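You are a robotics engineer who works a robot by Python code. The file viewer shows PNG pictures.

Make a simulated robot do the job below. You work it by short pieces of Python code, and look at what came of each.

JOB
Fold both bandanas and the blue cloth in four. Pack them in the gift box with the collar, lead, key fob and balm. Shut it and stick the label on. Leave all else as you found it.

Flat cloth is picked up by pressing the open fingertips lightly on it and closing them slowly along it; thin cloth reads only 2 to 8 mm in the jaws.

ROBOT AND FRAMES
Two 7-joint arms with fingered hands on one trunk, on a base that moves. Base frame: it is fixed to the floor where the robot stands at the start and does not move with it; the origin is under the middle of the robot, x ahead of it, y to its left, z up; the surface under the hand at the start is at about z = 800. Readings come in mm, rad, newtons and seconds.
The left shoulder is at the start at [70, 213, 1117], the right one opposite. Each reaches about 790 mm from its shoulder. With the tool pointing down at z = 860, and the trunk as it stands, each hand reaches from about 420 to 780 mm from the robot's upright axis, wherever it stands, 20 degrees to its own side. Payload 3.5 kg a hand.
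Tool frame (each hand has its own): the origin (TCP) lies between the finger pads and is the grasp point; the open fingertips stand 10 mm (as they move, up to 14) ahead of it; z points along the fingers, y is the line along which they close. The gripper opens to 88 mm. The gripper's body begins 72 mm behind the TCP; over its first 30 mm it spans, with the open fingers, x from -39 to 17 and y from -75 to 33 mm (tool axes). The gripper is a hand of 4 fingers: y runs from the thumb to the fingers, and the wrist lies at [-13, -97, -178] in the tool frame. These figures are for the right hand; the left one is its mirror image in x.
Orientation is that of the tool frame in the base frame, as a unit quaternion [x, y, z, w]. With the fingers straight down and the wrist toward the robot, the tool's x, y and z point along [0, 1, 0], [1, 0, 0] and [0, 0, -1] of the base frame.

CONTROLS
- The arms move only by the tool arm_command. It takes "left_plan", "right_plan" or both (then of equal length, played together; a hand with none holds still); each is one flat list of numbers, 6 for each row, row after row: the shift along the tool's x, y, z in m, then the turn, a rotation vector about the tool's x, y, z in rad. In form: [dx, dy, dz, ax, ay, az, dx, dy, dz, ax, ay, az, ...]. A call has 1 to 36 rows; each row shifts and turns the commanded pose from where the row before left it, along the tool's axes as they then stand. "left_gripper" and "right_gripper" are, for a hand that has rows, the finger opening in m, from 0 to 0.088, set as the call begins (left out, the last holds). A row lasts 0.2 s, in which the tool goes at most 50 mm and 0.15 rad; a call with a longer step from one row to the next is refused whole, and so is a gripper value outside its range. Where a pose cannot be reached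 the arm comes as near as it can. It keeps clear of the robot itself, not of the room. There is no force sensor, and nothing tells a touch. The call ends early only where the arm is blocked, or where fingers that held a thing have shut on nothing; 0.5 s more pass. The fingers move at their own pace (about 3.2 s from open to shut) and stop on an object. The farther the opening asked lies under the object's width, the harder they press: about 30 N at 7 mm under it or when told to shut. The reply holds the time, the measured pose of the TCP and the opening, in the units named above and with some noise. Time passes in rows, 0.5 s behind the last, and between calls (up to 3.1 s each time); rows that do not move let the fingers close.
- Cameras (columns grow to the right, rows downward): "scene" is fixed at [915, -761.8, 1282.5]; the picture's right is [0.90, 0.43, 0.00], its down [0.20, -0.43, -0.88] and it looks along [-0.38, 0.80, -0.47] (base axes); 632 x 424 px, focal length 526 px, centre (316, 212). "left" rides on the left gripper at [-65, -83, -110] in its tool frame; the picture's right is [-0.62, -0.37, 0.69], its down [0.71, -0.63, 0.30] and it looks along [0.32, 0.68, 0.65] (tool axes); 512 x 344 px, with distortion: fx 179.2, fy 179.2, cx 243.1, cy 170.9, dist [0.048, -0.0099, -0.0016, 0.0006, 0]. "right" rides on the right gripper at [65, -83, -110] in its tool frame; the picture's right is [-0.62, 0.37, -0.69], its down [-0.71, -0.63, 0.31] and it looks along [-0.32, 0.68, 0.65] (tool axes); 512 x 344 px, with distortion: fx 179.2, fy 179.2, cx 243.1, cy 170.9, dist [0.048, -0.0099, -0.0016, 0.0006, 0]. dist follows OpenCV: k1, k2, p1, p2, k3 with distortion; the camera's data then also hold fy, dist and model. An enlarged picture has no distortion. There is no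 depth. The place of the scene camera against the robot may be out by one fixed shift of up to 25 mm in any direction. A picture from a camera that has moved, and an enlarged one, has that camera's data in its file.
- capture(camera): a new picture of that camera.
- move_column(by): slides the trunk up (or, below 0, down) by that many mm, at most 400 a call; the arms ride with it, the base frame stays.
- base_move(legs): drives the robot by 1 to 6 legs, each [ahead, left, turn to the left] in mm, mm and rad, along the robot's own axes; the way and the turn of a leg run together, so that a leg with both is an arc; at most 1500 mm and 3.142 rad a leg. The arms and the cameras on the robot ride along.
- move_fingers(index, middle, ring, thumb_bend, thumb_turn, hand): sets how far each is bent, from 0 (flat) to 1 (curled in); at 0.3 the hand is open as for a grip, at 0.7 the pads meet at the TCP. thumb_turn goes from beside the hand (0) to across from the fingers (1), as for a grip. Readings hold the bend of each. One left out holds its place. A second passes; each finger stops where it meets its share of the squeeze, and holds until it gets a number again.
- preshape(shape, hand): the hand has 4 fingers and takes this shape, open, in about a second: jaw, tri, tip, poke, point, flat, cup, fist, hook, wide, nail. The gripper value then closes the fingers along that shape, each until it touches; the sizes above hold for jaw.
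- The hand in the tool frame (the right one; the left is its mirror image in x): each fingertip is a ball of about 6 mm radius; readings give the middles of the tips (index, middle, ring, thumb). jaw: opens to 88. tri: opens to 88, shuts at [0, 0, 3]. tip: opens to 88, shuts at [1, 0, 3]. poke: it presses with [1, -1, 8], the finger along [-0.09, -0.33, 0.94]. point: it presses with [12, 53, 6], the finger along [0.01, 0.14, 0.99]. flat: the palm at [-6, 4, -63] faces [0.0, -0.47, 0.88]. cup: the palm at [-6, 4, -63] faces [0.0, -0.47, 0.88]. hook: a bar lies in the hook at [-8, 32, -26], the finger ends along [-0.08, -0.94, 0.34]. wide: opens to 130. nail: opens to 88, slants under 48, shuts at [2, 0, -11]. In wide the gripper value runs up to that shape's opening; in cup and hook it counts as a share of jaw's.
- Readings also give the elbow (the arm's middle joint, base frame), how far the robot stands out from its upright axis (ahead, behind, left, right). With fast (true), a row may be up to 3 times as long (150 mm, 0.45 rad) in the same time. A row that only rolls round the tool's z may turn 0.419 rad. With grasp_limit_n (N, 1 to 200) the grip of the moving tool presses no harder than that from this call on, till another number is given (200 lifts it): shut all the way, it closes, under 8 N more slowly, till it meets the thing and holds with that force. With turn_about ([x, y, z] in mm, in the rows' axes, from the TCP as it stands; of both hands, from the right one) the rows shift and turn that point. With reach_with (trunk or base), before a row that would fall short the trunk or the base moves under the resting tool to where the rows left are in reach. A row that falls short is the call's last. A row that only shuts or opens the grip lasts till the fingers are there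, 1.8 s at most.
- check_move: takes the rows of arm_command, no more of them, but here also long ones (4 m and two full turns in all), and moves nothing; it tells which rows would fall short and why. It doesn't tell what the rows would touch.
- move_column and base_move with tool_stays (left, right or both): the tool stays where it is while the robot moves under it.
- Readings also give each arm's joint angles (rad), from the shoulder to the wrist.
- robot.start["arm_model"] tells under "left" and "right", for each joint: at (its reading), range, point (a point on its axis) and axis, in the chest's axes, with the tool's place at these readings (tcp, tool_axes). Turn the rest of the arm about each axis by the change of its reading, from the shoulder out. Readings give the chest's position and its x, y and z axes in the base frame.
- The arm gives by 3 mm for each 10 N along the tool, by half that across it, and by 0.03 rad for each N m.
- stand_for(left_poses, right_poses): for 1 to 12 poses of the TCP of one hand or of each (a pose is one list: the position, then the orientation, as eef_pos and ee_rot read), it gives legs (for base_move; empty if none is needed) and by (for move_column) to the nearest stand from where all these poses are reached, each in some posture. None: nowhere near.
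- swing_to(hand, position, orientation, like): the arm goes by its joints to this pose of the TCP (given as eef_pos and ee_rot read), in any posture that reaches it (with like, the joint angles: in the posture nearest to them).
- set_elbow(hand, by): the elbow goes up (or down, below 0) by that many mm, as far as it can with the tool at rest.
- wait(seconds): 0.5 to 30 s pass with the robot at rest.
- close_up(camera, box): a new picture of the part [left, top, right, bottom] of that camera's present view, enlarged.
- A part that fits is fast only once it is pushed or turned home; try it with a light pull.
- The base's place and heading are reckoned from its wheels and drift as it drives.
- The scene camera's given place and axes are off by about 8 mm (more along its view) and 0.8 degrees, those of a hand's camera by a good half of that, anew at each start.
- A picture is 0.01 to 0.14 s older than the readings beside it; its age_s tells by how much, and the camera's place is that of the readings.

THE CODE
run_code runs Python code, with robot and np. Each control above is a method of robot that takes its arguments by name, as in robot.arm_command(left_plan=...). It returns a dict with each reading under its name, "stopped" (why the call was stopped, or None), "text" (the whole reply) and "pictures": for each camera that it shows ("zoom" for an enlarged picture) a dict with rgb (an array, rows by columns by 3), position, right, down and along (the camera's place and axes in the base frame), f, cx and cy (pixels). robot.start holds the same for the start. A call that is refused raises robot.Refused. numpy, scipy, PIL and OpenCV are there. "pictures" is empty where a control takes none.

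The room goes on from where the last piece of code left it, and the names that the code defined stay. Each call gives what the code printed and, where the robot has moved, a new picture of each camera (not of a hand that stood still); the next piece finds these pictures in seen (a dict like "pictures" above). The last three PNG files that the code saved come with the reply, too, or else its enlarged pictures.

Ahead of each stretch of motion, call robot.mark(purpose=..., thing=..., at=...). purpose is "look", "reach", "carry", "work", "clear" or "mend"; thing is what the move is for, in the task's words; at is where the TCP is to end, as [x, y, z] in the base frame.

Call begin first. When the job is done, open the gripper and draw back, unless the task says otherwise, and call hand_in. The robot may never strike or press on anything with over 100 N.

Request:
begin()

```text
The code runs in /workdir/runs/start0.
t: 0.0
left_eef_pos: [554.9, 67.7, 1020.5]
left_ee_rot: [0.708, 0.706, -0.004, -0.004]
left_gripper_width: 87.6
left_shape: jaw
left_bend: [0.3, 0.3, 0.3, 0.3, 0.97]
left_fingertips: [[-5.2, 49.3, 2.5], [9.4, 50.5, 3.1], [22.9, 50.1, -0.5], [0.3, -50.3, 0.6]]
left_joint angles: [2.524, 0.101, 0.689, 1.737, 0.691, -0.188, 0.005]
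left_elbow: [259.0, 224.0, 1344.0]
right_eef_pos: [470.8, -305.6, 1001.9]
right_ee_rot: [0.707, 0.707, 0.001, -0.001]
right_gripper_width: 87.6
right_shape: jaw
right_bend: [0.3, 0.3, 0.3, 0.3, 0.97]
right_fingertips: [[5.0, 49.6, 1.7], [-9.2, 49.7, 3.1], [-23.1, 50.5, 0.1], [-0.2, -50.3, 1.2]]
right_joint angles: [2.628, 1.107, 0.777, 2.131, 1.114, 0.063, -0.632]
right_elbow: [161.8, -468.0, 1236.9]
trunk travel left (down, up): [-680.0, 160.0]
robot x, y, heading: [1.3, -0.6, 0.002]
stands out: [620.0, 260.0, 290.0, 550.0]
chest position: [3.1, -1.2, 1116.5]
chest axes: [[1.0, 0.0, -0.0028], [0.0, 1.0, 0.0013], [0.0028, -0.0013, 1.0]]
at 0 s; pictures: scene, right, left
```

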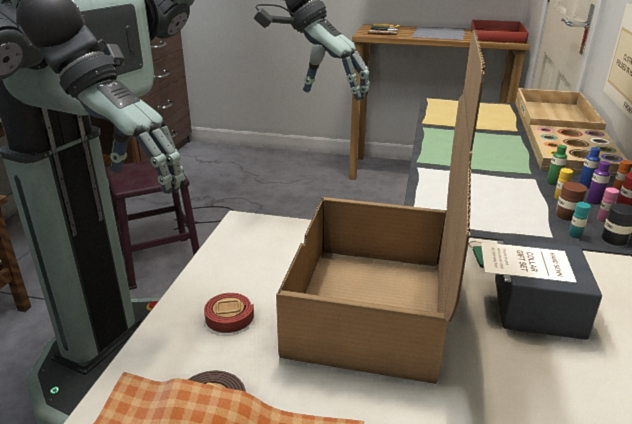

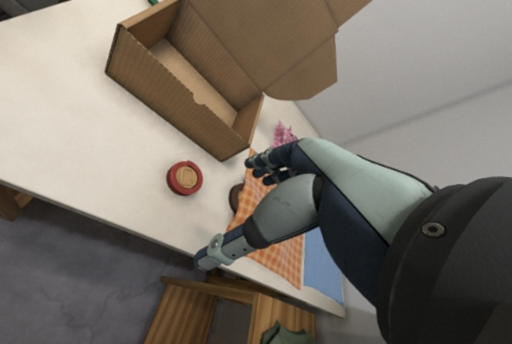

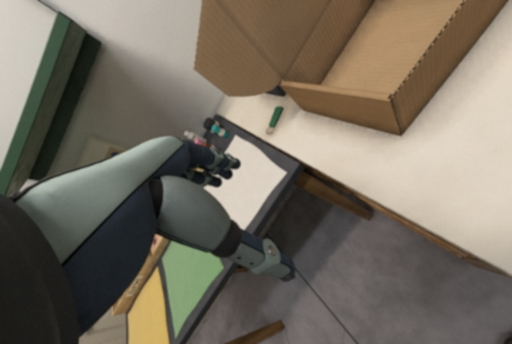

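```python
import numpy as np, cv2
from PIL import Image
print(robot.start.keys())
for k,v in robot.start['pictures'].items():
    print(k,{a:(b if a!='rgb' else b.shape) for a,b in v.items()})
print(robot.start['arm_model'])
def save(p,name,scale=2):
    im=Image.fromarray(p['rgb'] if isinstance(p,dict) else p)
    im=im.resize((int(im.width*scale),int(im.height*scale)),Image.LANCZOS)
    im.save(name)
for k,v in robot.start['pictures'].items():
    save(v,f'{k}.png',2.5)
```

```text
dict_keys(['stopped', 'text', 't', 'left_eef_pos', 'left_ee_rot', 'left_gripper_width', 'left_shape', 'left_bend', 'left_fingertips', 'left_joint angles', 'left_elbow', 'right_eef_pos', 'right_ee_rot', 'right_gripper_width', 'right_shape', 'right_bend', 'right_fingertips', 'right_joint angles', 'right_elbow', 'trunk travel left (down, up)', 'robot x, y, heading', 'stands out', 'chest position', 'chest axes', 'pictures', 'arm_model'])
scene {'position': array([ 915. , -761.8, 1282.5]), 'right': array([0.9047, 0.426 , 0.    ]), 'down': array([ 0.2013, -0.4275, -0.8813]), 'along': array([-0.3755,  0.7973, -0.4725]), 'f': 526.4, 'cx': 316.0, 'cy': 212.0, 'age_s': 0.072, 'rgb': (424, 632, 3)}
right {'position': array([ 388.2, -241.4, 1111.6]), 'right': array([ 0.3682, -0.6231,  0.6901]), 'down': array([-0.6296, -0.7132, -0.308 ]), 'along': array([ 0.6841, -0.3211, -0.6549]), 'f': 179.2, 'cx': 243.1, 'cy': 170.9, 'fy': 179.2, 'dist': array([ 0.048 , -0.0099, -0.0016,  0.0006,  0.    ]), 'model': 'radial', 'age_s': 0.04, 'rgb': (344, 512, 3)}
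left {'position': array([ 472.3,    2.5, 1130.7]), 'right': array([-0.3768, -0.6192, -0.6889]), 'down': array([-0.6322,  0.7155, -0.2974]), 'along': array([ 0.677 ,  0.3234, -0.6611]), 'f': 179.2, 'cx': 243.1, 'cy': 170.9, 'fy': 179.2, 'dist': array([ 0.048 , -0.0099, -0.0016,  0.0006,  0.    ]), 'model': 'radial', 'age_s': 0.041, 'rgb': (344, 512, 3)}
{'left': {'at': [2.52392, 0.10036, 0.68871, 1.7359, 0.6915, -0.18815, 0.00541], 'range': [[-1.15192, 2.96706], [-0.40143, 2.56563], [-2.56563, 2.56563], [0.03491, 2.51327], [-1.46608, 1.46608], [-2.00713, 2.00713], [-3.00197, 3.00197]], 'point': [[66.8, 146.8, 0.2], [66.8, 214.3, 0.1], [117.6, 223.3, 72.0], [255.5, 225.9, 228.5], [400.0, 83.7, 134.5], [453.3, 83.4, 85.6], [486.2, 83.3, 41.5]], 'axis': [[0.0, -1.0, 0.0013], [-0.8169, 0.0007, 0.5768], [-0.5739, -0.1012, -0.8126], [0.4745, 0.7676, -0.4307], [0.6757, -0.0041, 0.7371], [-0.0058, -1.0, -0.0002], [-0.5977, 0.0033, 0.8017]], 'slides': [False, False, False, False, False, False, False], 'tcp': [549.3, 70.2, -92.7], 'tool_axes': [[0.0014, 1.0, -0.003], [1.0, -0.0015, -0.0051], [-0.0051, -0.003, -1.0]]}, 'right': {'at': [2.62899, 1.10636, 0.7765, 2.13052, 1.11422, 0.06248, -0.63268], 'range': [[-1.15192, 2.96706], [-0.40143, 2.56563], [-2.56563, 2.56563], [0.03491, 2.51327], [-1.46608, 1.46608], [-2.00713, 2.00713], [-3.00197, 3.00197]], 'point': [[66.8, -144.0, 0.5], [66.8, -211.5, 0.6], [86.2, -290.6, 35.3], [158.2, -466.1, 122.1], [326.4, -319.0, 125.9], [367.3, -316.2, 66.3], [400.7, -316.1, 22.6]], 'axis': [[0.0, -1.0, 0.0013], [0.8729, -0.0006, -0.4879], [0.2186, -0.8936, 0.3922], [-0.3006, 0.3207, 0.8982], [-0.6781, 0.5904, -0.4377], [-0.4695, -0.8062, -0.3601], [0.6067, 0.0017, -0.7949]], 'slides': [False, False, False, False, False, False, False], 'tcp': [465.3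, -303.3, -110.9], 'tool_axes': [[-0.0007, 1.0, 0.0016], [1.0, 0.0007, 0.0062], [0.0062, 0.0017, -1.0]]}}
at 0 s; pictures: scene.png, right.png, left.png
```

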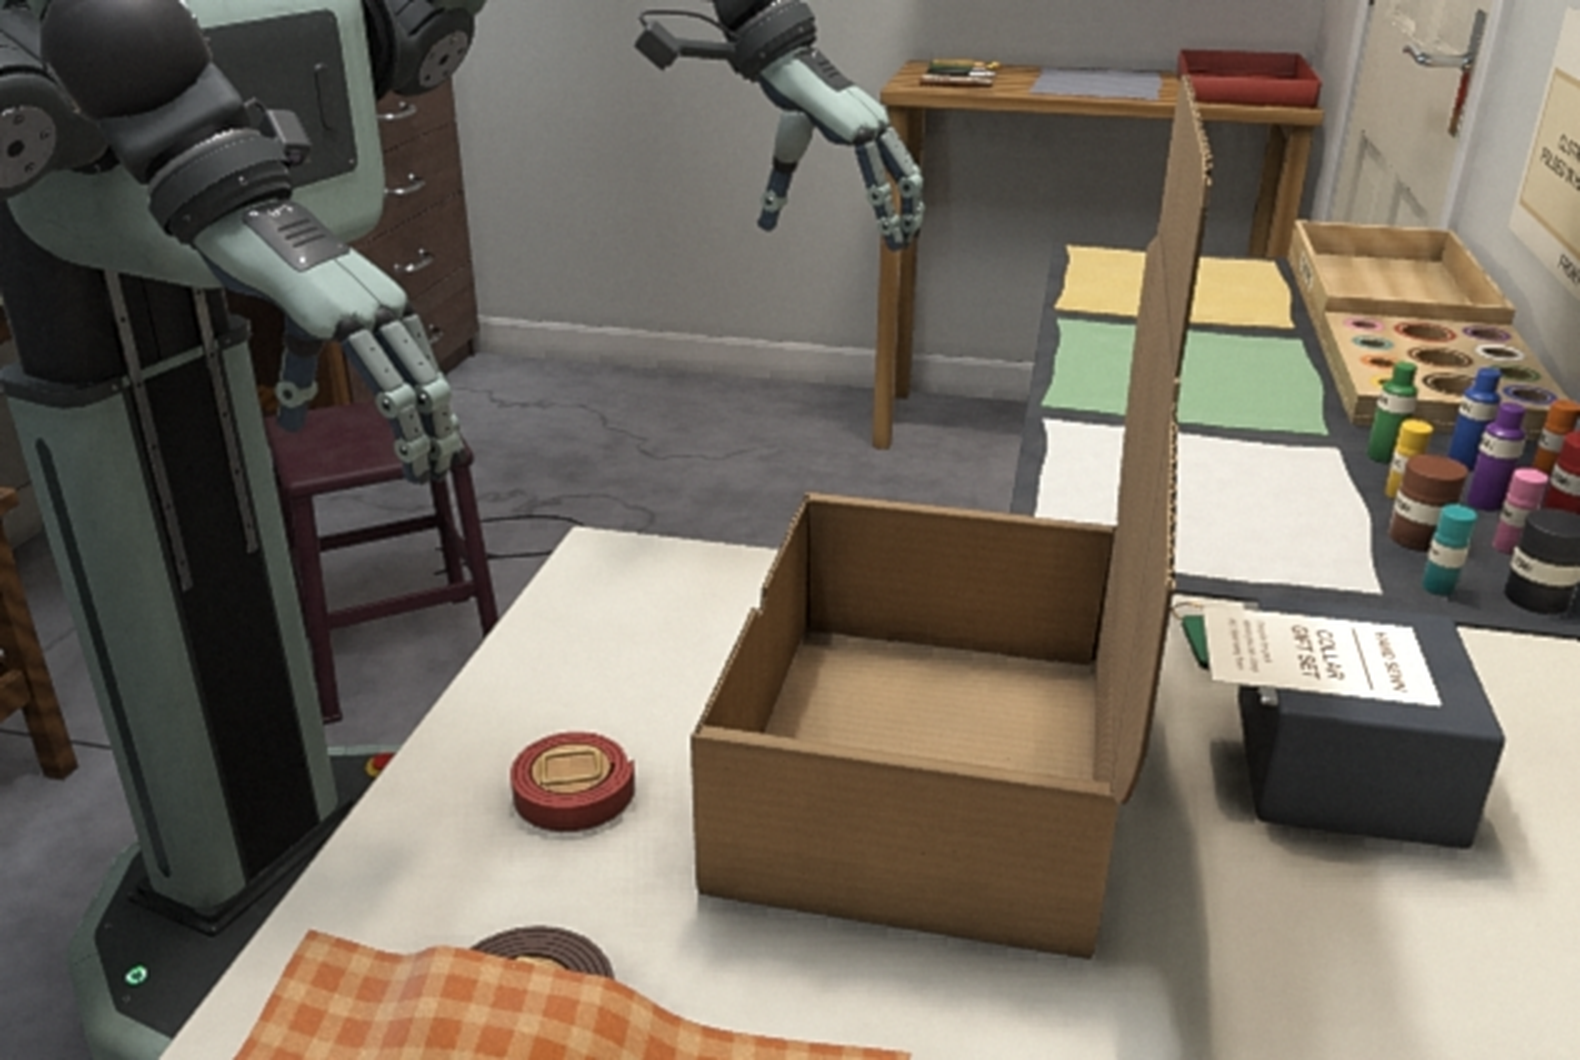

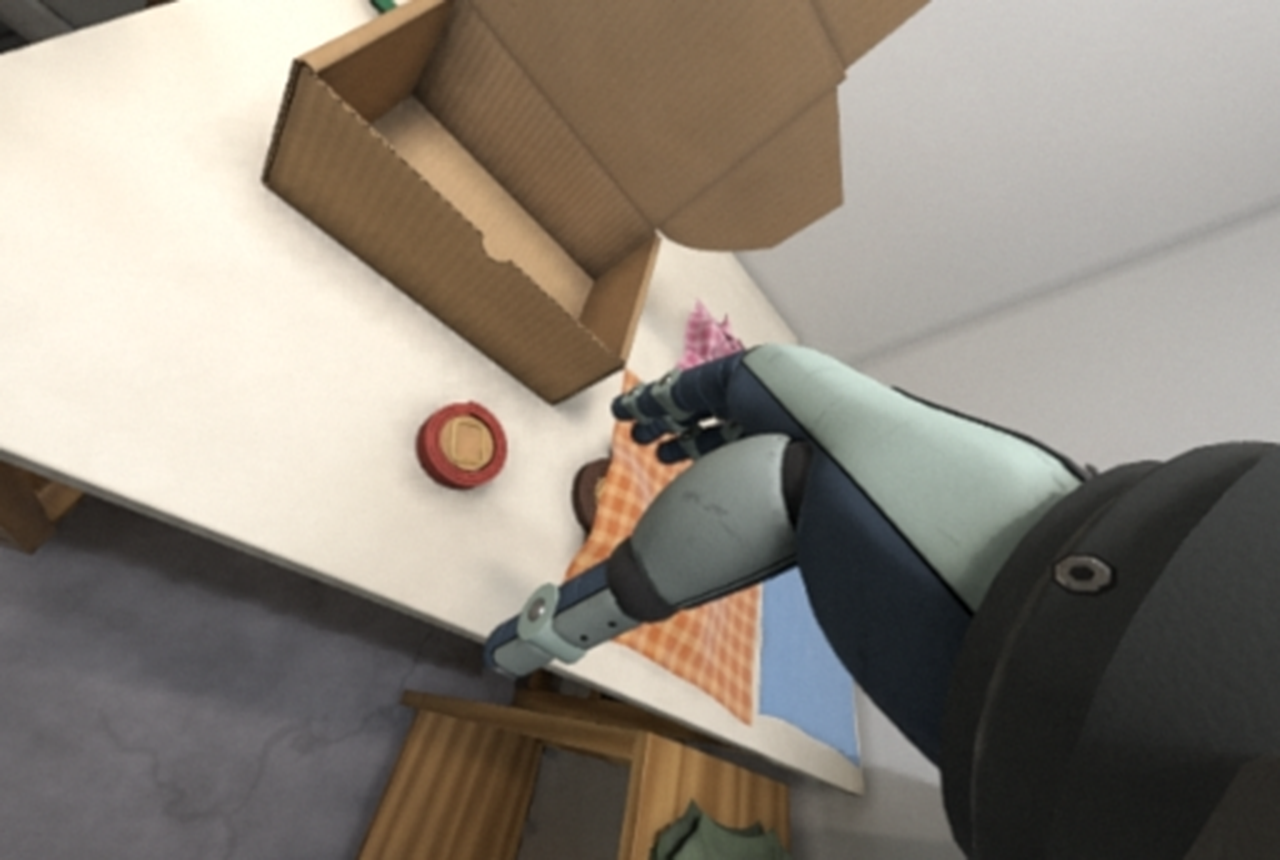

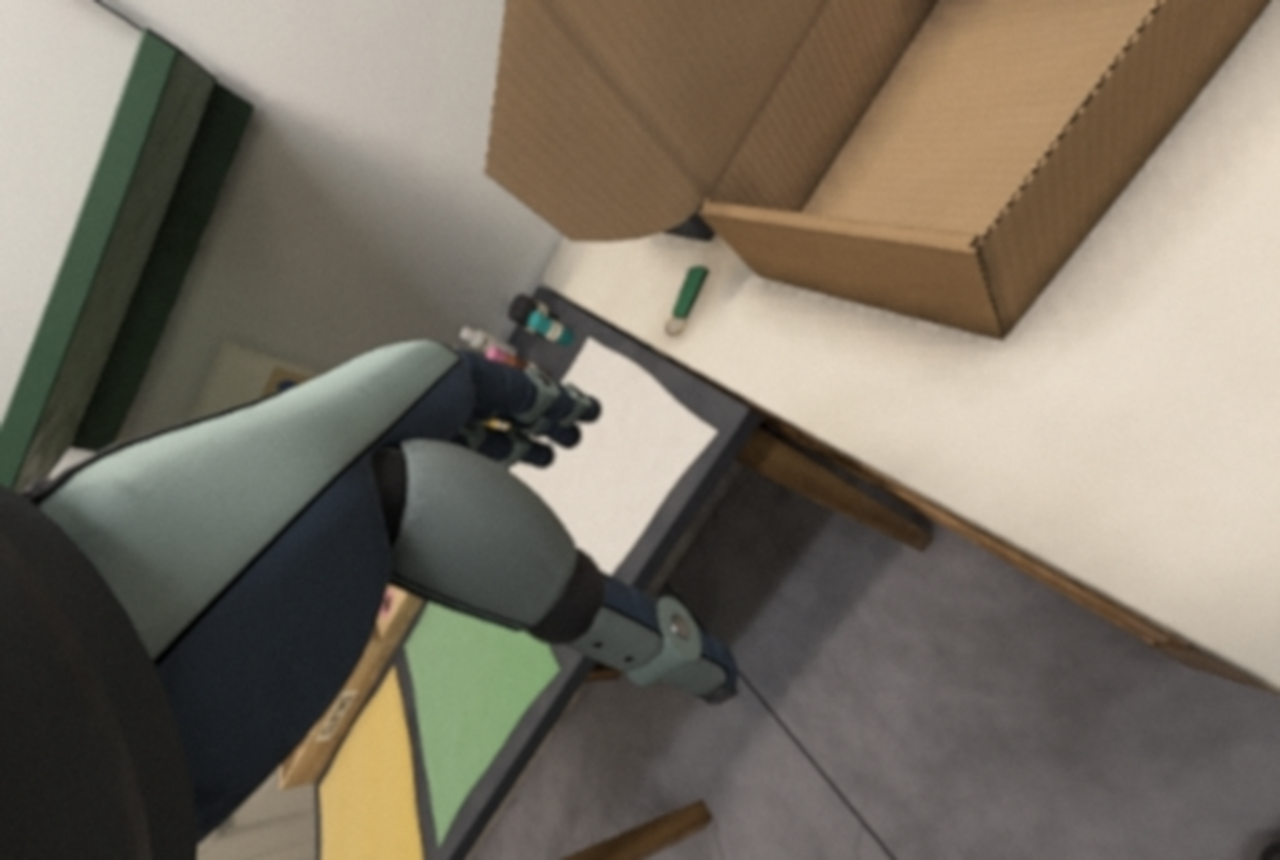

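```python
from scipy.spatial.transform import Rotation as Rot
def ray(p,u,v):
    if 'dist' in p and p.get('dist') is not None and np.any(np.array(p['dist'])!=0):
        K=np.array([[p['f'],0,p['cx']],[0,p.get('fy',p['f']),p['cy']],[0,0,1.]])
        xy=cv2.undistortPoints(np.array([[[u,v]]],float),K,np.array(p['dist'],float))[0,0]
    else:
        xy=np.array([(u-p['cx'])/p['f'],(v-p['cy'])/p.get('fy',p['f'])])
    d=np.array(p['along'])+xy[0]*np.array(p['right'])+xy[1]*np.array(p['down'])
    return np.array(p['position'],float),d/np.linalg.norm(d)
def hit(p,u,v,z=800):
    o,d=ray(p,u,v); return o+d*(z-o[2])/d[2]
def proj(p,P):
    P=np.asarray(P,float); q=P-np.array(p['position'])
    x=q@np.array(p['right']);y=q@np.array(p['down']);z=q@np.array(p['along'])
    zz=np.where(z>1,z,np.nan)
    x=x/zz;y=y/zz
    if 'dist' in p and p.get('dist') is not None:
        k1,k2,p1,p2,k3=p['dist']; r2=x*x+y*y
        r2=np.where(r2<4.5,r2,np.nan)
        s=1+k1*r2+k2*r2**2+k3*r2**3
        x,y=x*s+2*p1*x*y+p2*(r2+2*x*x),y*s+p1*(r2+2*y*y)+2*p2*x*y
    return np.stack([x*p['f']+p['cx'],y*p.get('fy',p['f'])+p['cy']],-1)
def tri(*obs):
    A=np.zeros((3,3));b=np.zeros(3);rs=[]
    for p,u,v in obs:
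        o,d=ray(p,u,v);M=np.eye(3)-np.outer(d,d);A+=M;b+=M@o;rs.append((o,d))
    X=np.linalg.solve(A,b)
    return X.round(1),[round(float(np.linalg.norm(np.cross(X-o,d))),1) for o,d in rs]
r=robot.close_up(camera='scene',box=[440,210,620,350])
z=r['pictures']['zoom']
print({a:(b if a!='rgb' else b.shape) for a,b in z.items()})
save(z,'a.png',1.5)
r=robot.close_up(camera='right',box=[200,100,380,320])
z2=r['pictures']['zoom']
print({a:(b if a!='rgb' else b.shape) for a,b in z2.items()})
save(z2,'b.png',1.5)
r=robot.close_up(camera='scene',box=[540,0,632,130])
save(r['pictures']['zoom'],'c.png',1.5)
print(r['text'])
```

```text
{'position': array([ 915. , -761.8, 1282.5]), 'right': array([0.9047, 0.426 , 0.    ]), 'down': array([ 0.2013, -0.4275, -0.8813]), 'along': array([-0.3755,  0.7973, -0.4725]), 'f': 1594.1, 'cx': -325.0, 'cy': 6.1, 'age_s': 0.072, 'rgb': (424, 632, 3)}
{'position': array([ 388.2, -241.4, 1111.6]), 'right': array([ 0.3682, -0.6231,  0.6901]), 'down': array([-0.6296, -0.7132, -0.308 ]), 'along': array([ 0.6841, -0.3211, -0.6549]), 'f': 287.4, 'cx': 183.3, 'cy': 112.3, 'age_s': 0.04, 'rgb': (346, 512, 3)}
3.26 times; it has an f, cx and cy of its own
at 0 s; pictures: a.png, b.png, c.png
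```

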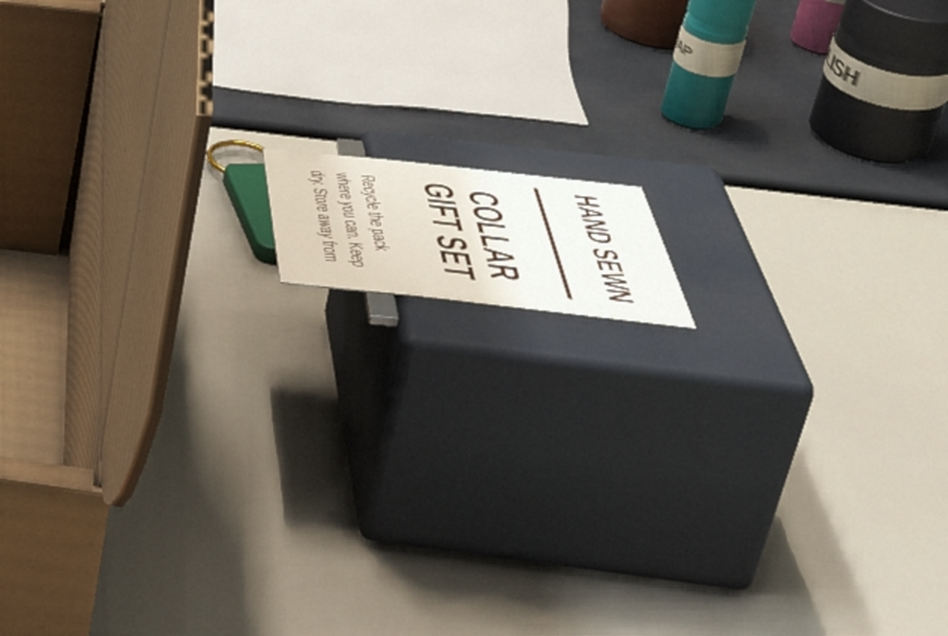

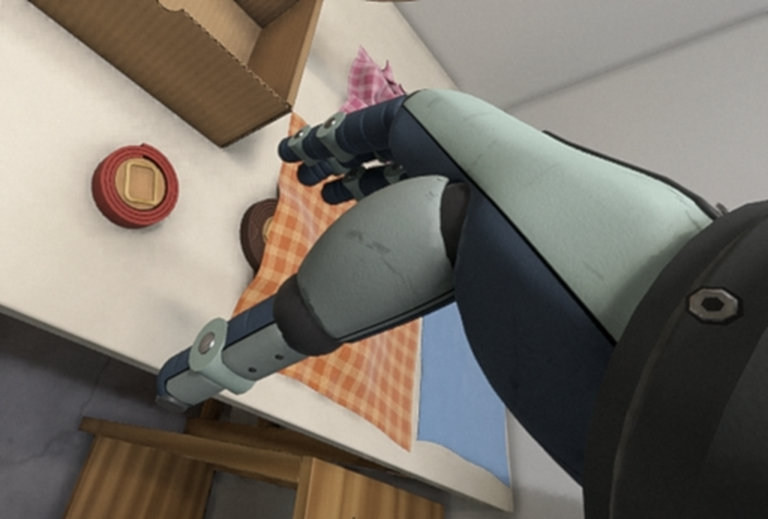

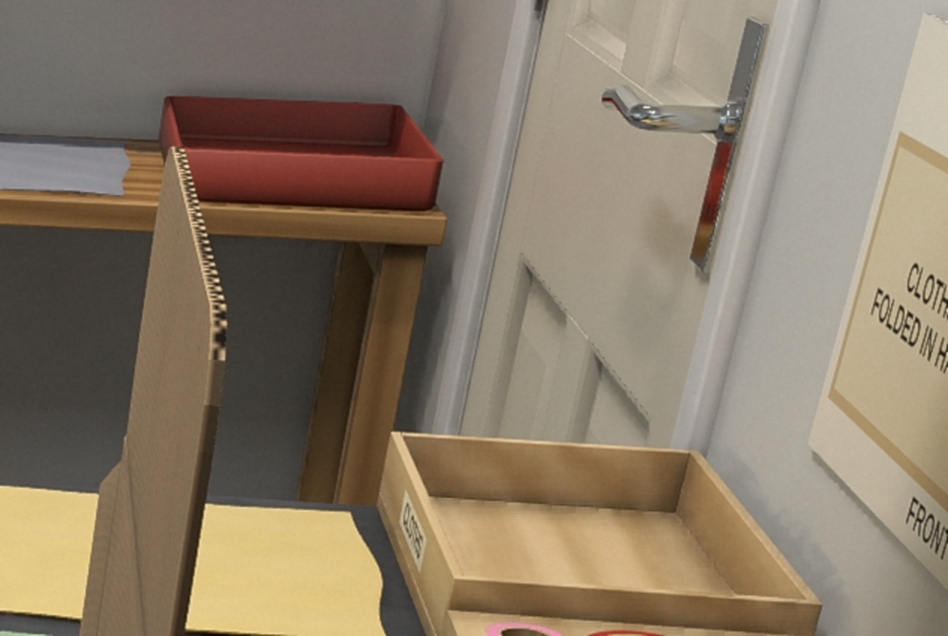

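```python
def tiles(cam,nx=4,ny=4,box=None):
    W,H=(632,424) if cam=='scene' else (512,344)
    l,t,r,b=box or (0,0,W,H)
    out=[]
    w=(r-l)/nx;h=(b-t)/ny
    for i in range(nx):
        for j in range(ny):
            bx=[int(max(0,l+i*w-6)),int(max(0,t+j*h-5)),int(min(W,l+(i+1)*w+6)),int(min(H,t+(j+1)*h+5))]
            out.append(robot.close_up(camera=cam,box=bx)['pictures']['zoom'])
    return out
def sample(ps,P):
    img=np.zeros(P.shape[:2]+(3,),np.uint8);best=np.full(P.shape[:2],-1.0)
    for p in ps:
        uv=proj(p,P);h,w=p['rgb'].shape[:2]
        u=np.nan_to_num(uv[...,0],nan=-99).astype(np.float32);v=np.nan_to_num(uv[...,1],nan=-99).astype(np.float32)
        m=np.minimum(np.minimum(u,w-1-u),np.minimum(v,h-1-v))
        sc=np.where(m>=0,p['f']+np.minimum(m,100)*0.5,-1)
        s=cv2.remap(p['rgb'],u-0.5,v-0.5,cv2.INTER_CUBIC,borderMode=cv2.BORDER_REPLICATE)
        k=sc>best
        img[k]=s[k];best[k]=sc[k]
    return img
def ortho(ps,x0,x1,y0,y1,z=800,s=1.0,name='o.png',grid=50):
    # picture: up = +x, right = -y
    if isinstance(ps,dict): ps=[ps]
    xs=x1-(np.arange(int((x1-x0)*s))+0.5)/s; ys=y1-(np.arange(int((y1-y0)*s))+0.5)/s
    X,Y=np.meshgrid(xs,ys,indexing='ij')
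    img=sample(ps,np.stack([X,Y,np.full_like(X,z)],-1))
    raw=img.copy()
    if grid:
        ov=img.copy()
        for x in range(int(np.ceil(x0/grid)*grid),int(x1)+1,grid):
            r=int((x1-x)*s);cv2.line(ov,(0,r),(img.shape[1],r),(0,255,255),1)
        for y in range(int(np.ceil(y0/grid)*grid),int(y1)+1,grid):
            c=int((y1-y)*s);cv2.line(ov,(c,0),(c,img.shape[0]),(0,255,255),1)
        img=cv2.addWeighted(ov,0.35,img,0.65,0)
        for x in range(int(np.ceil(x0/grid)*grid),int(x1)+1,grid):
            cv2.putText(img,str(x),(2,int((x1-x)*s)-2),0,0.4,(255,0,0),1)
        for y in range(int(np.ceil(y0/grid)*grid),int(y1)+1,grid):
            cv2.putText(img,str(y),(int((y1-y)*s)+2,12),0,0.4,(255,0,0),1)
    if name: Image.fromarray(img).save(name)
    return raw
TS=tiles('scene');TR=tiles('right');TL=tiles('left')
S0=robot.start['pictures']['scene'];R0=robot.start['pictures']['right'];L0=robot.start['pictures']['left']
ortho(TR+[R0],250,1200,-1400,300,s=0.9,name='a.png',grid=100)
ortho(TS+[S0],250,1200,-700,700,s=1,name='b.png',grid=100)
ortho(TL+[L0],250,1200,-700,700,s=1,name='c.png',grid=100);
```

```text
at 0 s; pictures: a.png, b.png, c.png
```

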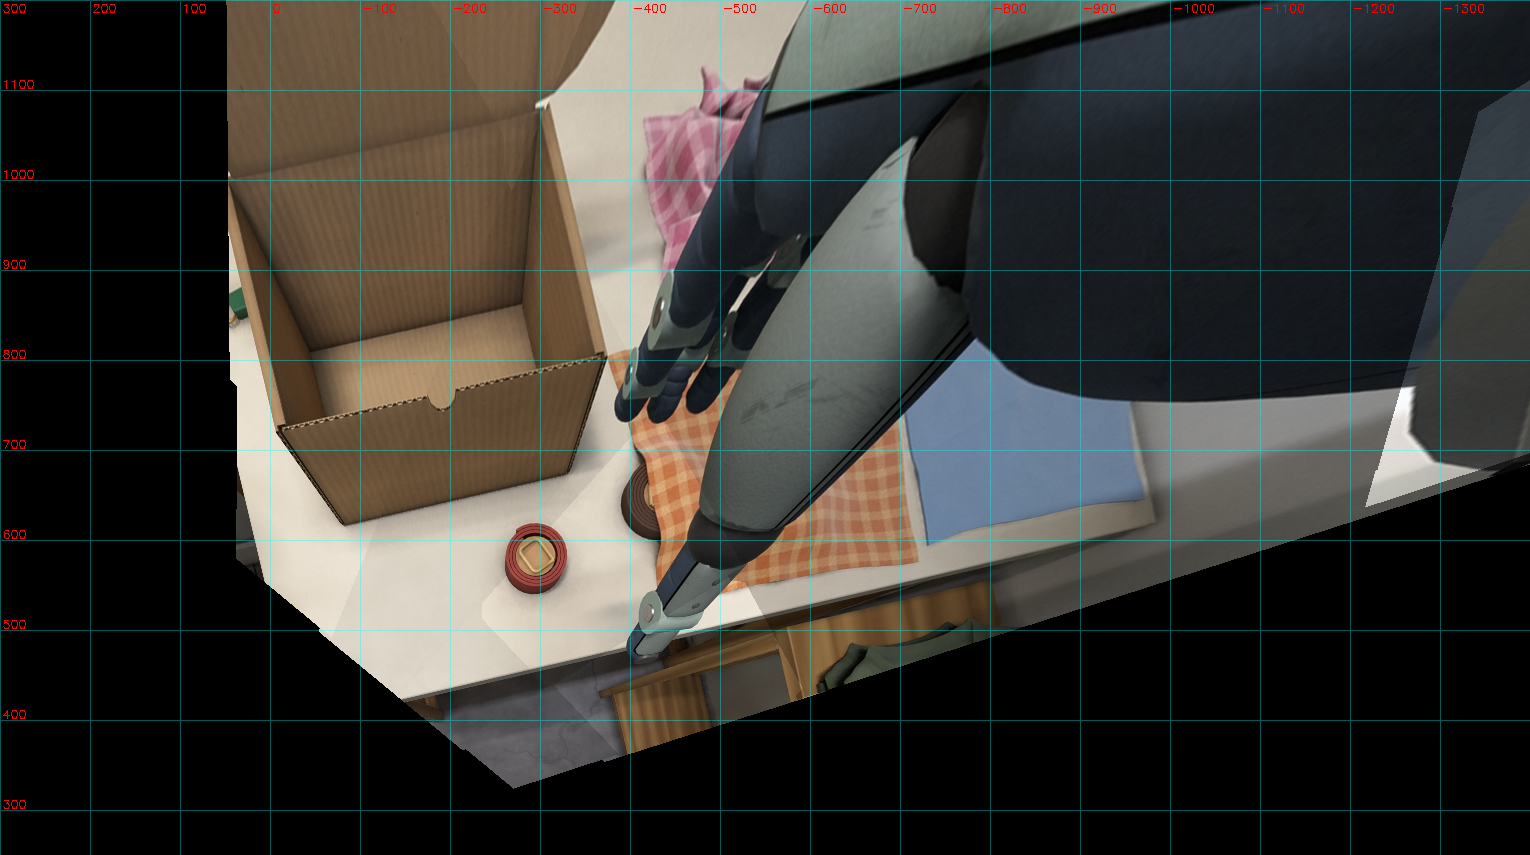

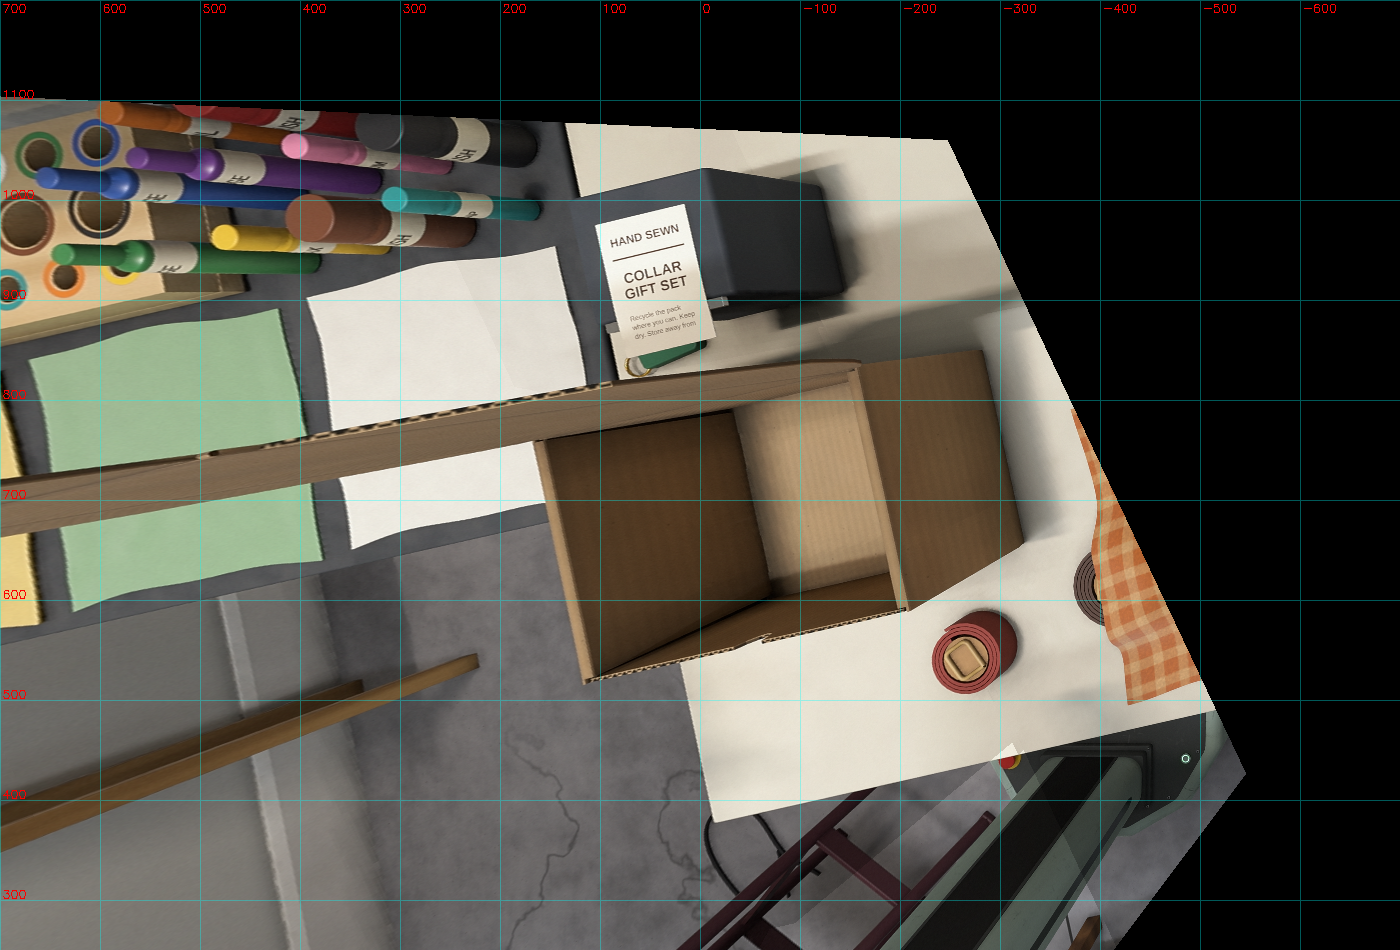

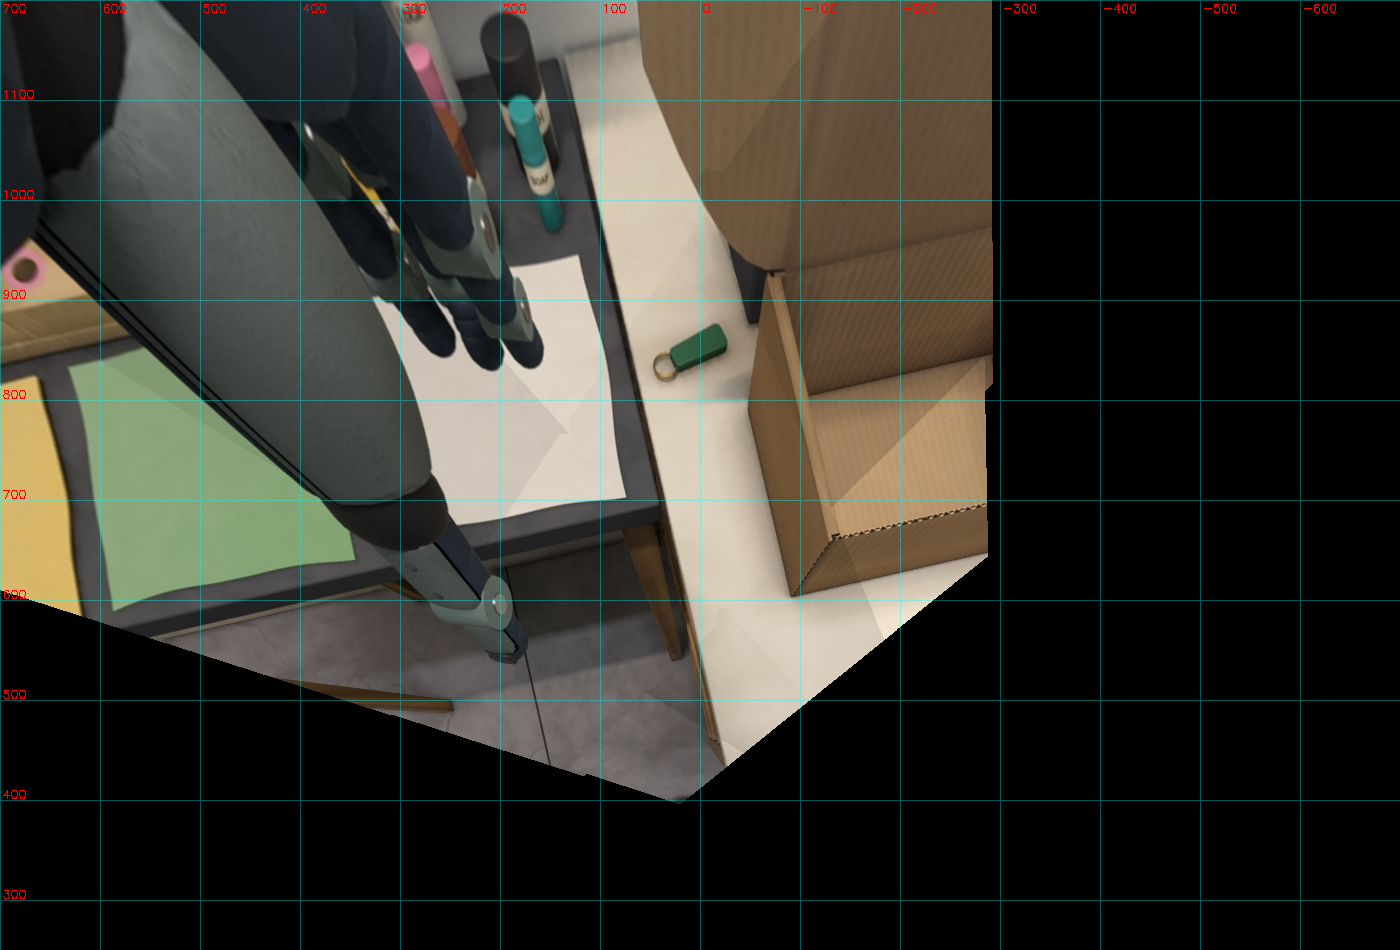

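```python
def view(ps,look,up=(0,0,1),fov=60,W=1400,H=1000,name='v.png',at=None):
    if isinstance(ps,dict): ps=[ps]
    o=np.array(ps[0]['position'],float)
    a=np.array(look,float) if at is None else np.array(at,float)-o
    a/=np.linalg.norm(a);r=np.cross(a,up);r/=np.linalg.norm(r);d=np.cross(a,r)
    f=W/2/np.tan(np.radians(fov/2))
    U,V=np.meshgrid(np.arange(W)+.5,np.arange(H)+.5)
    P=o+1000*(a+((U-W/2)/f)[...,None]*r+((V-H/2)/f)[...,None]*d)
    img=sample(ps,P)
    if name: Image.fromarray(img).save(name)
    return dict(position=o,right=r,down=d,along=a,f=f,cx=W/2,cy=H/2,rgb=img)
V1=view(TR+[R0],None,at=(450,-700,400),up=(0,-1,0.3),fov=100,name='a.png')
z=robot.close_up(camera='scene',box=[530,120,632,260])['pictures']['zoom'];save(z,'b.png',2)
V2=view(TS+[S0],None,at=(100,-100,500),fov=45,name='c.png')
```

```text
at 0 s; pictures: a.png, b.png, c.png
```

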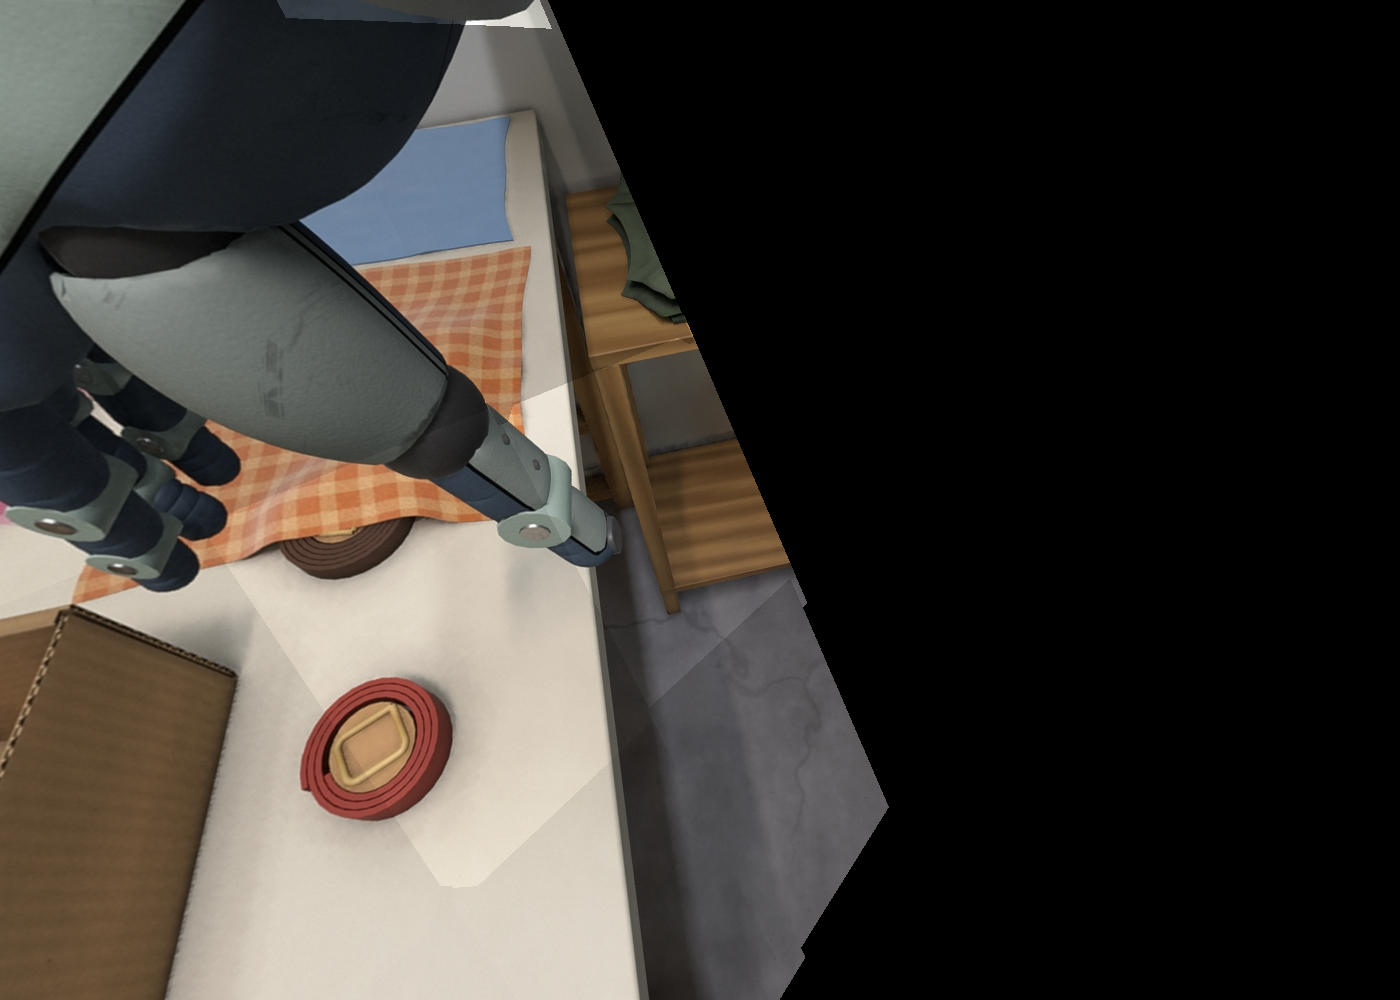

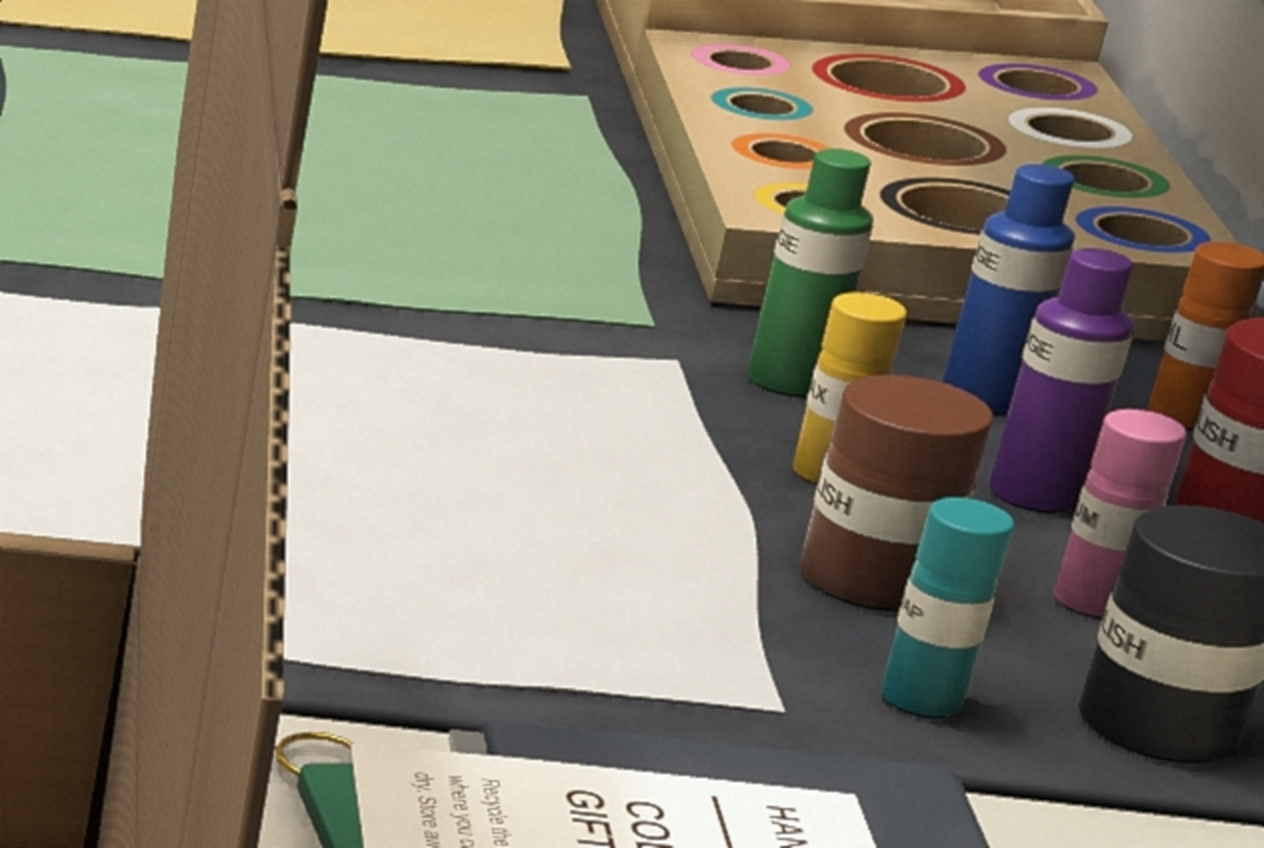

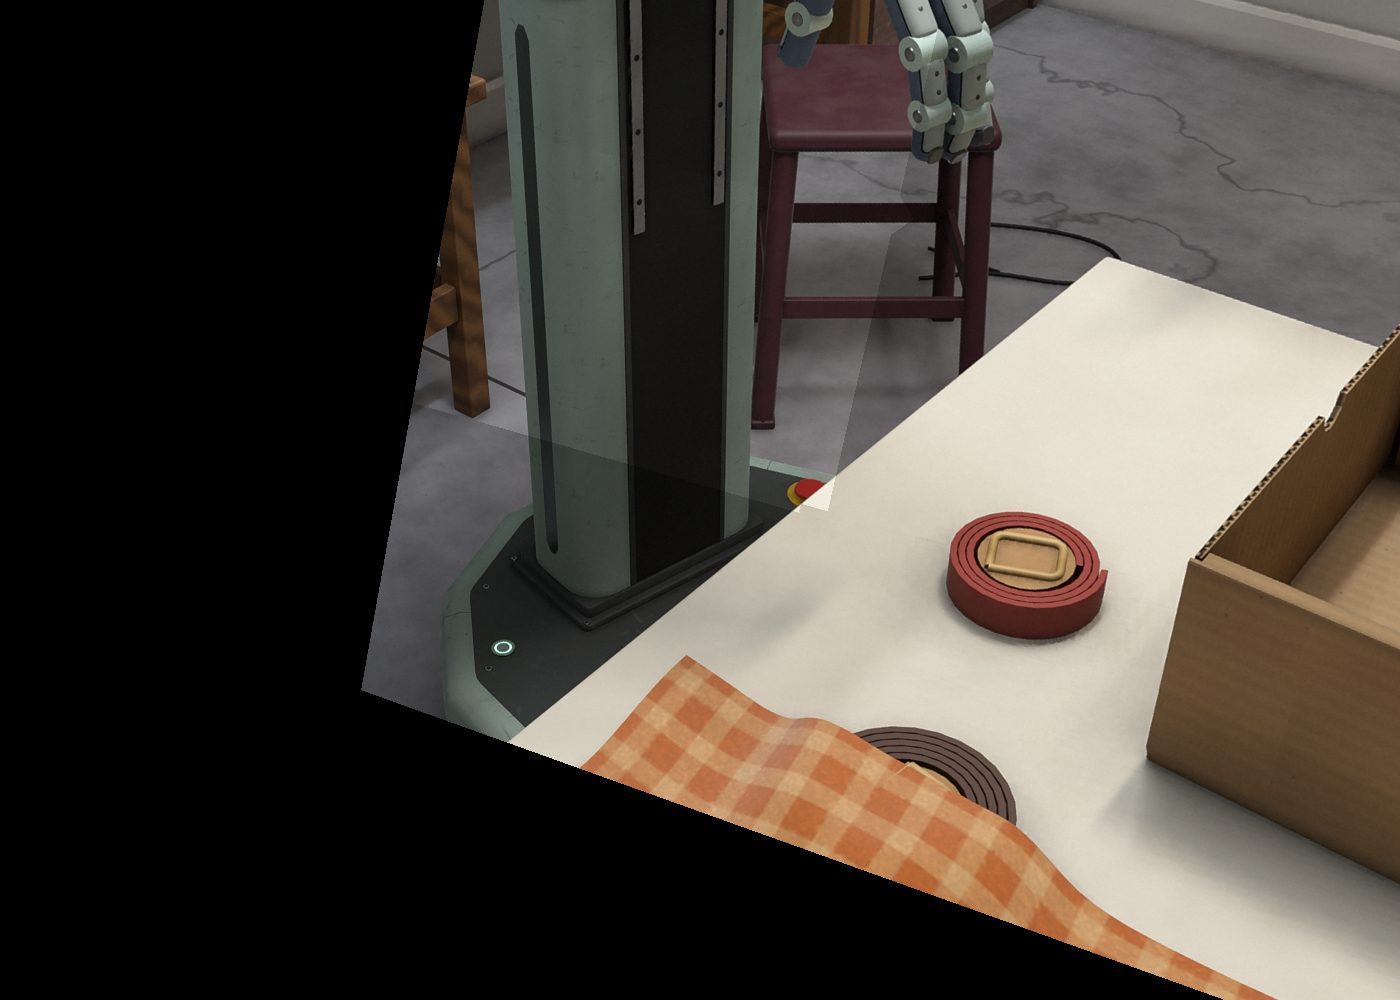

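```python
TH=np.radians(13.0)
def T(P):
    P=np.asarray(P,float);c,s=np.cos(TH),np.sin(TH)
    return np.stack([P[...,0]*c+P[...,1]*s,-P[...,0]*s+P[...,1]*c,P[...,2]],-1)
def B(P):
    P=np.asarray(P,float);c,s=np.cos(TH),np.sin(TH)
    return np.stack([P[...,0]*c-P[...,1]*s,P[...,0]*s+P[...,1]*c,P[...,2]],-1)
np.set_printoptions(precision=1,suppress=True,linewidth=150)
print('leg foot',T(hit(V1,673,612,0)),'table leg',T(hit(V1,625,508,0)))
for zz in (500,550,600,650,700):
    print(zz,T(hit(V1,590,360,zz)),T(hit(V1,567,195,zz)),T(hit(V1,695,342,zz)))
print('edge',[T(hit(V1,*q)) for q in [(535,112),(575,400),(605,720),(638,990)]])
print('orange',[T(hit(V1,*q)) for q in [(530,247),(75,600)]],'blue',[T(hit(V1,*q)) for q in [(512,240),(510,117)]])
print('scene edge',[T(hit(V2,*q)) for q in [(1107,258),(512,740),(1370,346)]])
print('stool',[T(hit(V2,*q,0)) for q in [(470,415),(762,428)]])
# box corners
sc=2.5
for n,a,b,c in [('FLtop',(807,495),(300,60),(975,243)),('FRtop',(695,733),(625,365),None),('BLtop',(1115,528),None,(705,203)),('BRtop',(1113,790),(657,232),None),('FRbot',(699,890),(555,403),None),('FLbot',None,(264,180),(1003,336))]:
    obs=[(p,q[0]/sc,q[1]/sc) for p,q in ((S0,a),(R0,b),(L0,c)) if q]
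    X,e=tri(*obs);print(n,T(X),e)
```

```text
leg foot [ 364.6 -792.7    0. ] table leg [  426.2 -1063.6     0. ]
500 [  396.3 -1003.7   500. ] [  393.6 -1465.8   500. ] [ 236.8 -997.2  500. ]
550 [ 390.4 -948.   550. ] [  387.9 -1372.4   550. ] [ 243.9 -942.   550. ]
600 [ 384.4 -892.3  600. ] [  382.2 -1278.9   600. ] [ 251.  -886.9  600. ]
650 [ 378.5 -836.6  650. ] [  376.5 -1185.4   650. ] [ 258.2 -831.7  650. ]
700 [ 372.6 -780.9  700. ] [  370.8 -1092.    700. ] [ 265.3 -776.6  700. ]
edge [array([  381.5, -1091.8,   800. ]), array([ 375.8, -631.5,  800. ]), array([ 380.2, -404.4,  800. ]), array([ 379.2, -294.4,  800. ])]
orange [array([ 399.5, -830.3,  800. ]), array([ 698. , -549.1,  800. ])] blue [array([ 415.5, -846.5,  800. ]), array([  410.6, -1090.4,   800. ])]
scene edge [array([ 365. , -100.6,  800. ]), array([ 361.9, -610.9,  800. ]), array([ 523.8, -102.7,  800. ])]
stool [array([-703.5,  369.5,    0. ]), array([-371.2,  588.6,    0. ])]
FLtop [ 570.1 -222.8  908.6] [4.1, 1.2, 4.6]
FRtop [ 571.3 -468.5  906.7] [0.9, 0.9]
BLtop [ 759.1 -227.2  905.6] [6.4, 6.4]
BRtop [ 763.9 -463.8  903.3] [1.6, 1.6]
FRbot [ 573.4 -471.4  813.4] [3.5, 3.5]
FLbot [ 565.4 -222.3  819.9] [3.6, 3.6]
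at 0 s; pictures: none, as the robot has not moved
```

```python
def orthoT(ps,u0,u1,v0,v1,z=800,s=1.0,name='o.png',grid=50,marks=()):
    if isinstance(ps,dict): ps=[ps]
    xs=u1-(np.arange(int((u1-u0)*s))+0.5)/s; ys=v1-(np.arange(int((v1-v0)*s))+0.5)/s
    X,Y=np.meshgrid(xs,ys,indexing='ij')
    img=sample(ps,B(np.stack([X,Y,np.full_like(X,z)],-1)))
    raw=img.copy()
    if grid:
        ov=img.copy()
        us=range(int(np.ceil(u0/grid)*grid),int(u1)+1,grid);vs=range(int(np.ceil(v0/grid)*grid),int(v1)+1,grid)
        for x in us: r=int((u1-x)*s);cv2.line(ov,(0,r),(img.shape[1],r),(0,255,255),1)
        for y in vs: c=int((v1-y)*s);cv2.line(ov,(c,0),(c,img.shape[0]),(0,255,255),1)
        img=cv2.addWeighted(ov,0.35,img,0.65,0)
        for x in us: cv2.putText(img,str(x),(2,int((u1-x)*s)-2),0,0.45,(255,0,0),1)
        for y in vs: cv2.putText(img,str(y),(int((v1-y)*s)+2,12),0,0.45,(255,0,0),1)
    for m in marks: cv2.drawMarker(img,(int((v1-m[1])*s),int((u1-m[0])*s)),(255,0,255),cv2.MARKER_CROSS,14,1)
    if name: Image.fromarray(img).save(name)
    return raw
orthoT([R0],-600,900,-1300,500,z=0,s=0.6,name='a.png',grid=100)
orthoT([S0],-900,600,-900,900,z=0,s=0.6,name='b.png',grid=100)
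from scipy.optimize import least_squares
AM=robot.start['arm_model']
def fk(h,q,pts=False):
    m=AM[h];R=np.eye(3);t=np.zeros(3);P=[]
    for i in range(7):
        a=np.array(m['axis'][i]);a=a/np.linalg.norm(a);p=np.array(m['point'][i])
        P.append(R@p+t)
        Ri=Rot.from_rotvec(a*(q[i]-m['at'][i])).as_matrix()
        t=R@(p-Ri@p)+t;R=R@Ri
    pos=R@np.array(m['tcp'])+t;Rt=R@np.array(m['tool_axes']).T
    return (pos,Rt,np.array(P)) if pts else (pos,Rt)
for h in ('left','right'):
    print(fk(h,robot.start[h+'_joint angles'])[0]+robot.start['chest position'],robot.start[h+'_eef_pos'])
print(robot.check_move(right_plan=[0,0.1,0.15,0,0,0]))
```

```text
[ 552.1   68.9 1023.6] [554.9, 67.7, 1020.5]
[ 468.3 -304.4 1005.3] [470.8, -305.6, 1001.9]
{'stopped': None, 'text': 'every row is in reach\nright fingertips at the last pose, as now bent (base frame): [[619.0, -299.0, 851.0], [620.0, -313.0, 850.0], [620.0, -327.0, 853.0], [520.0, -304.0, 852.0]]', 'every row is in reach': '', 'right fingertips at the last pose, as now bent (base frame)': [[619.0, -299.0, 851.0], [620.0, -313.0, 850.0], [620.0, -327.0, 853.0], [520.0, -304.0, 852.0]], 'pictures': {}}
at 0 s; pictures: scene, a.png, b.png
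```

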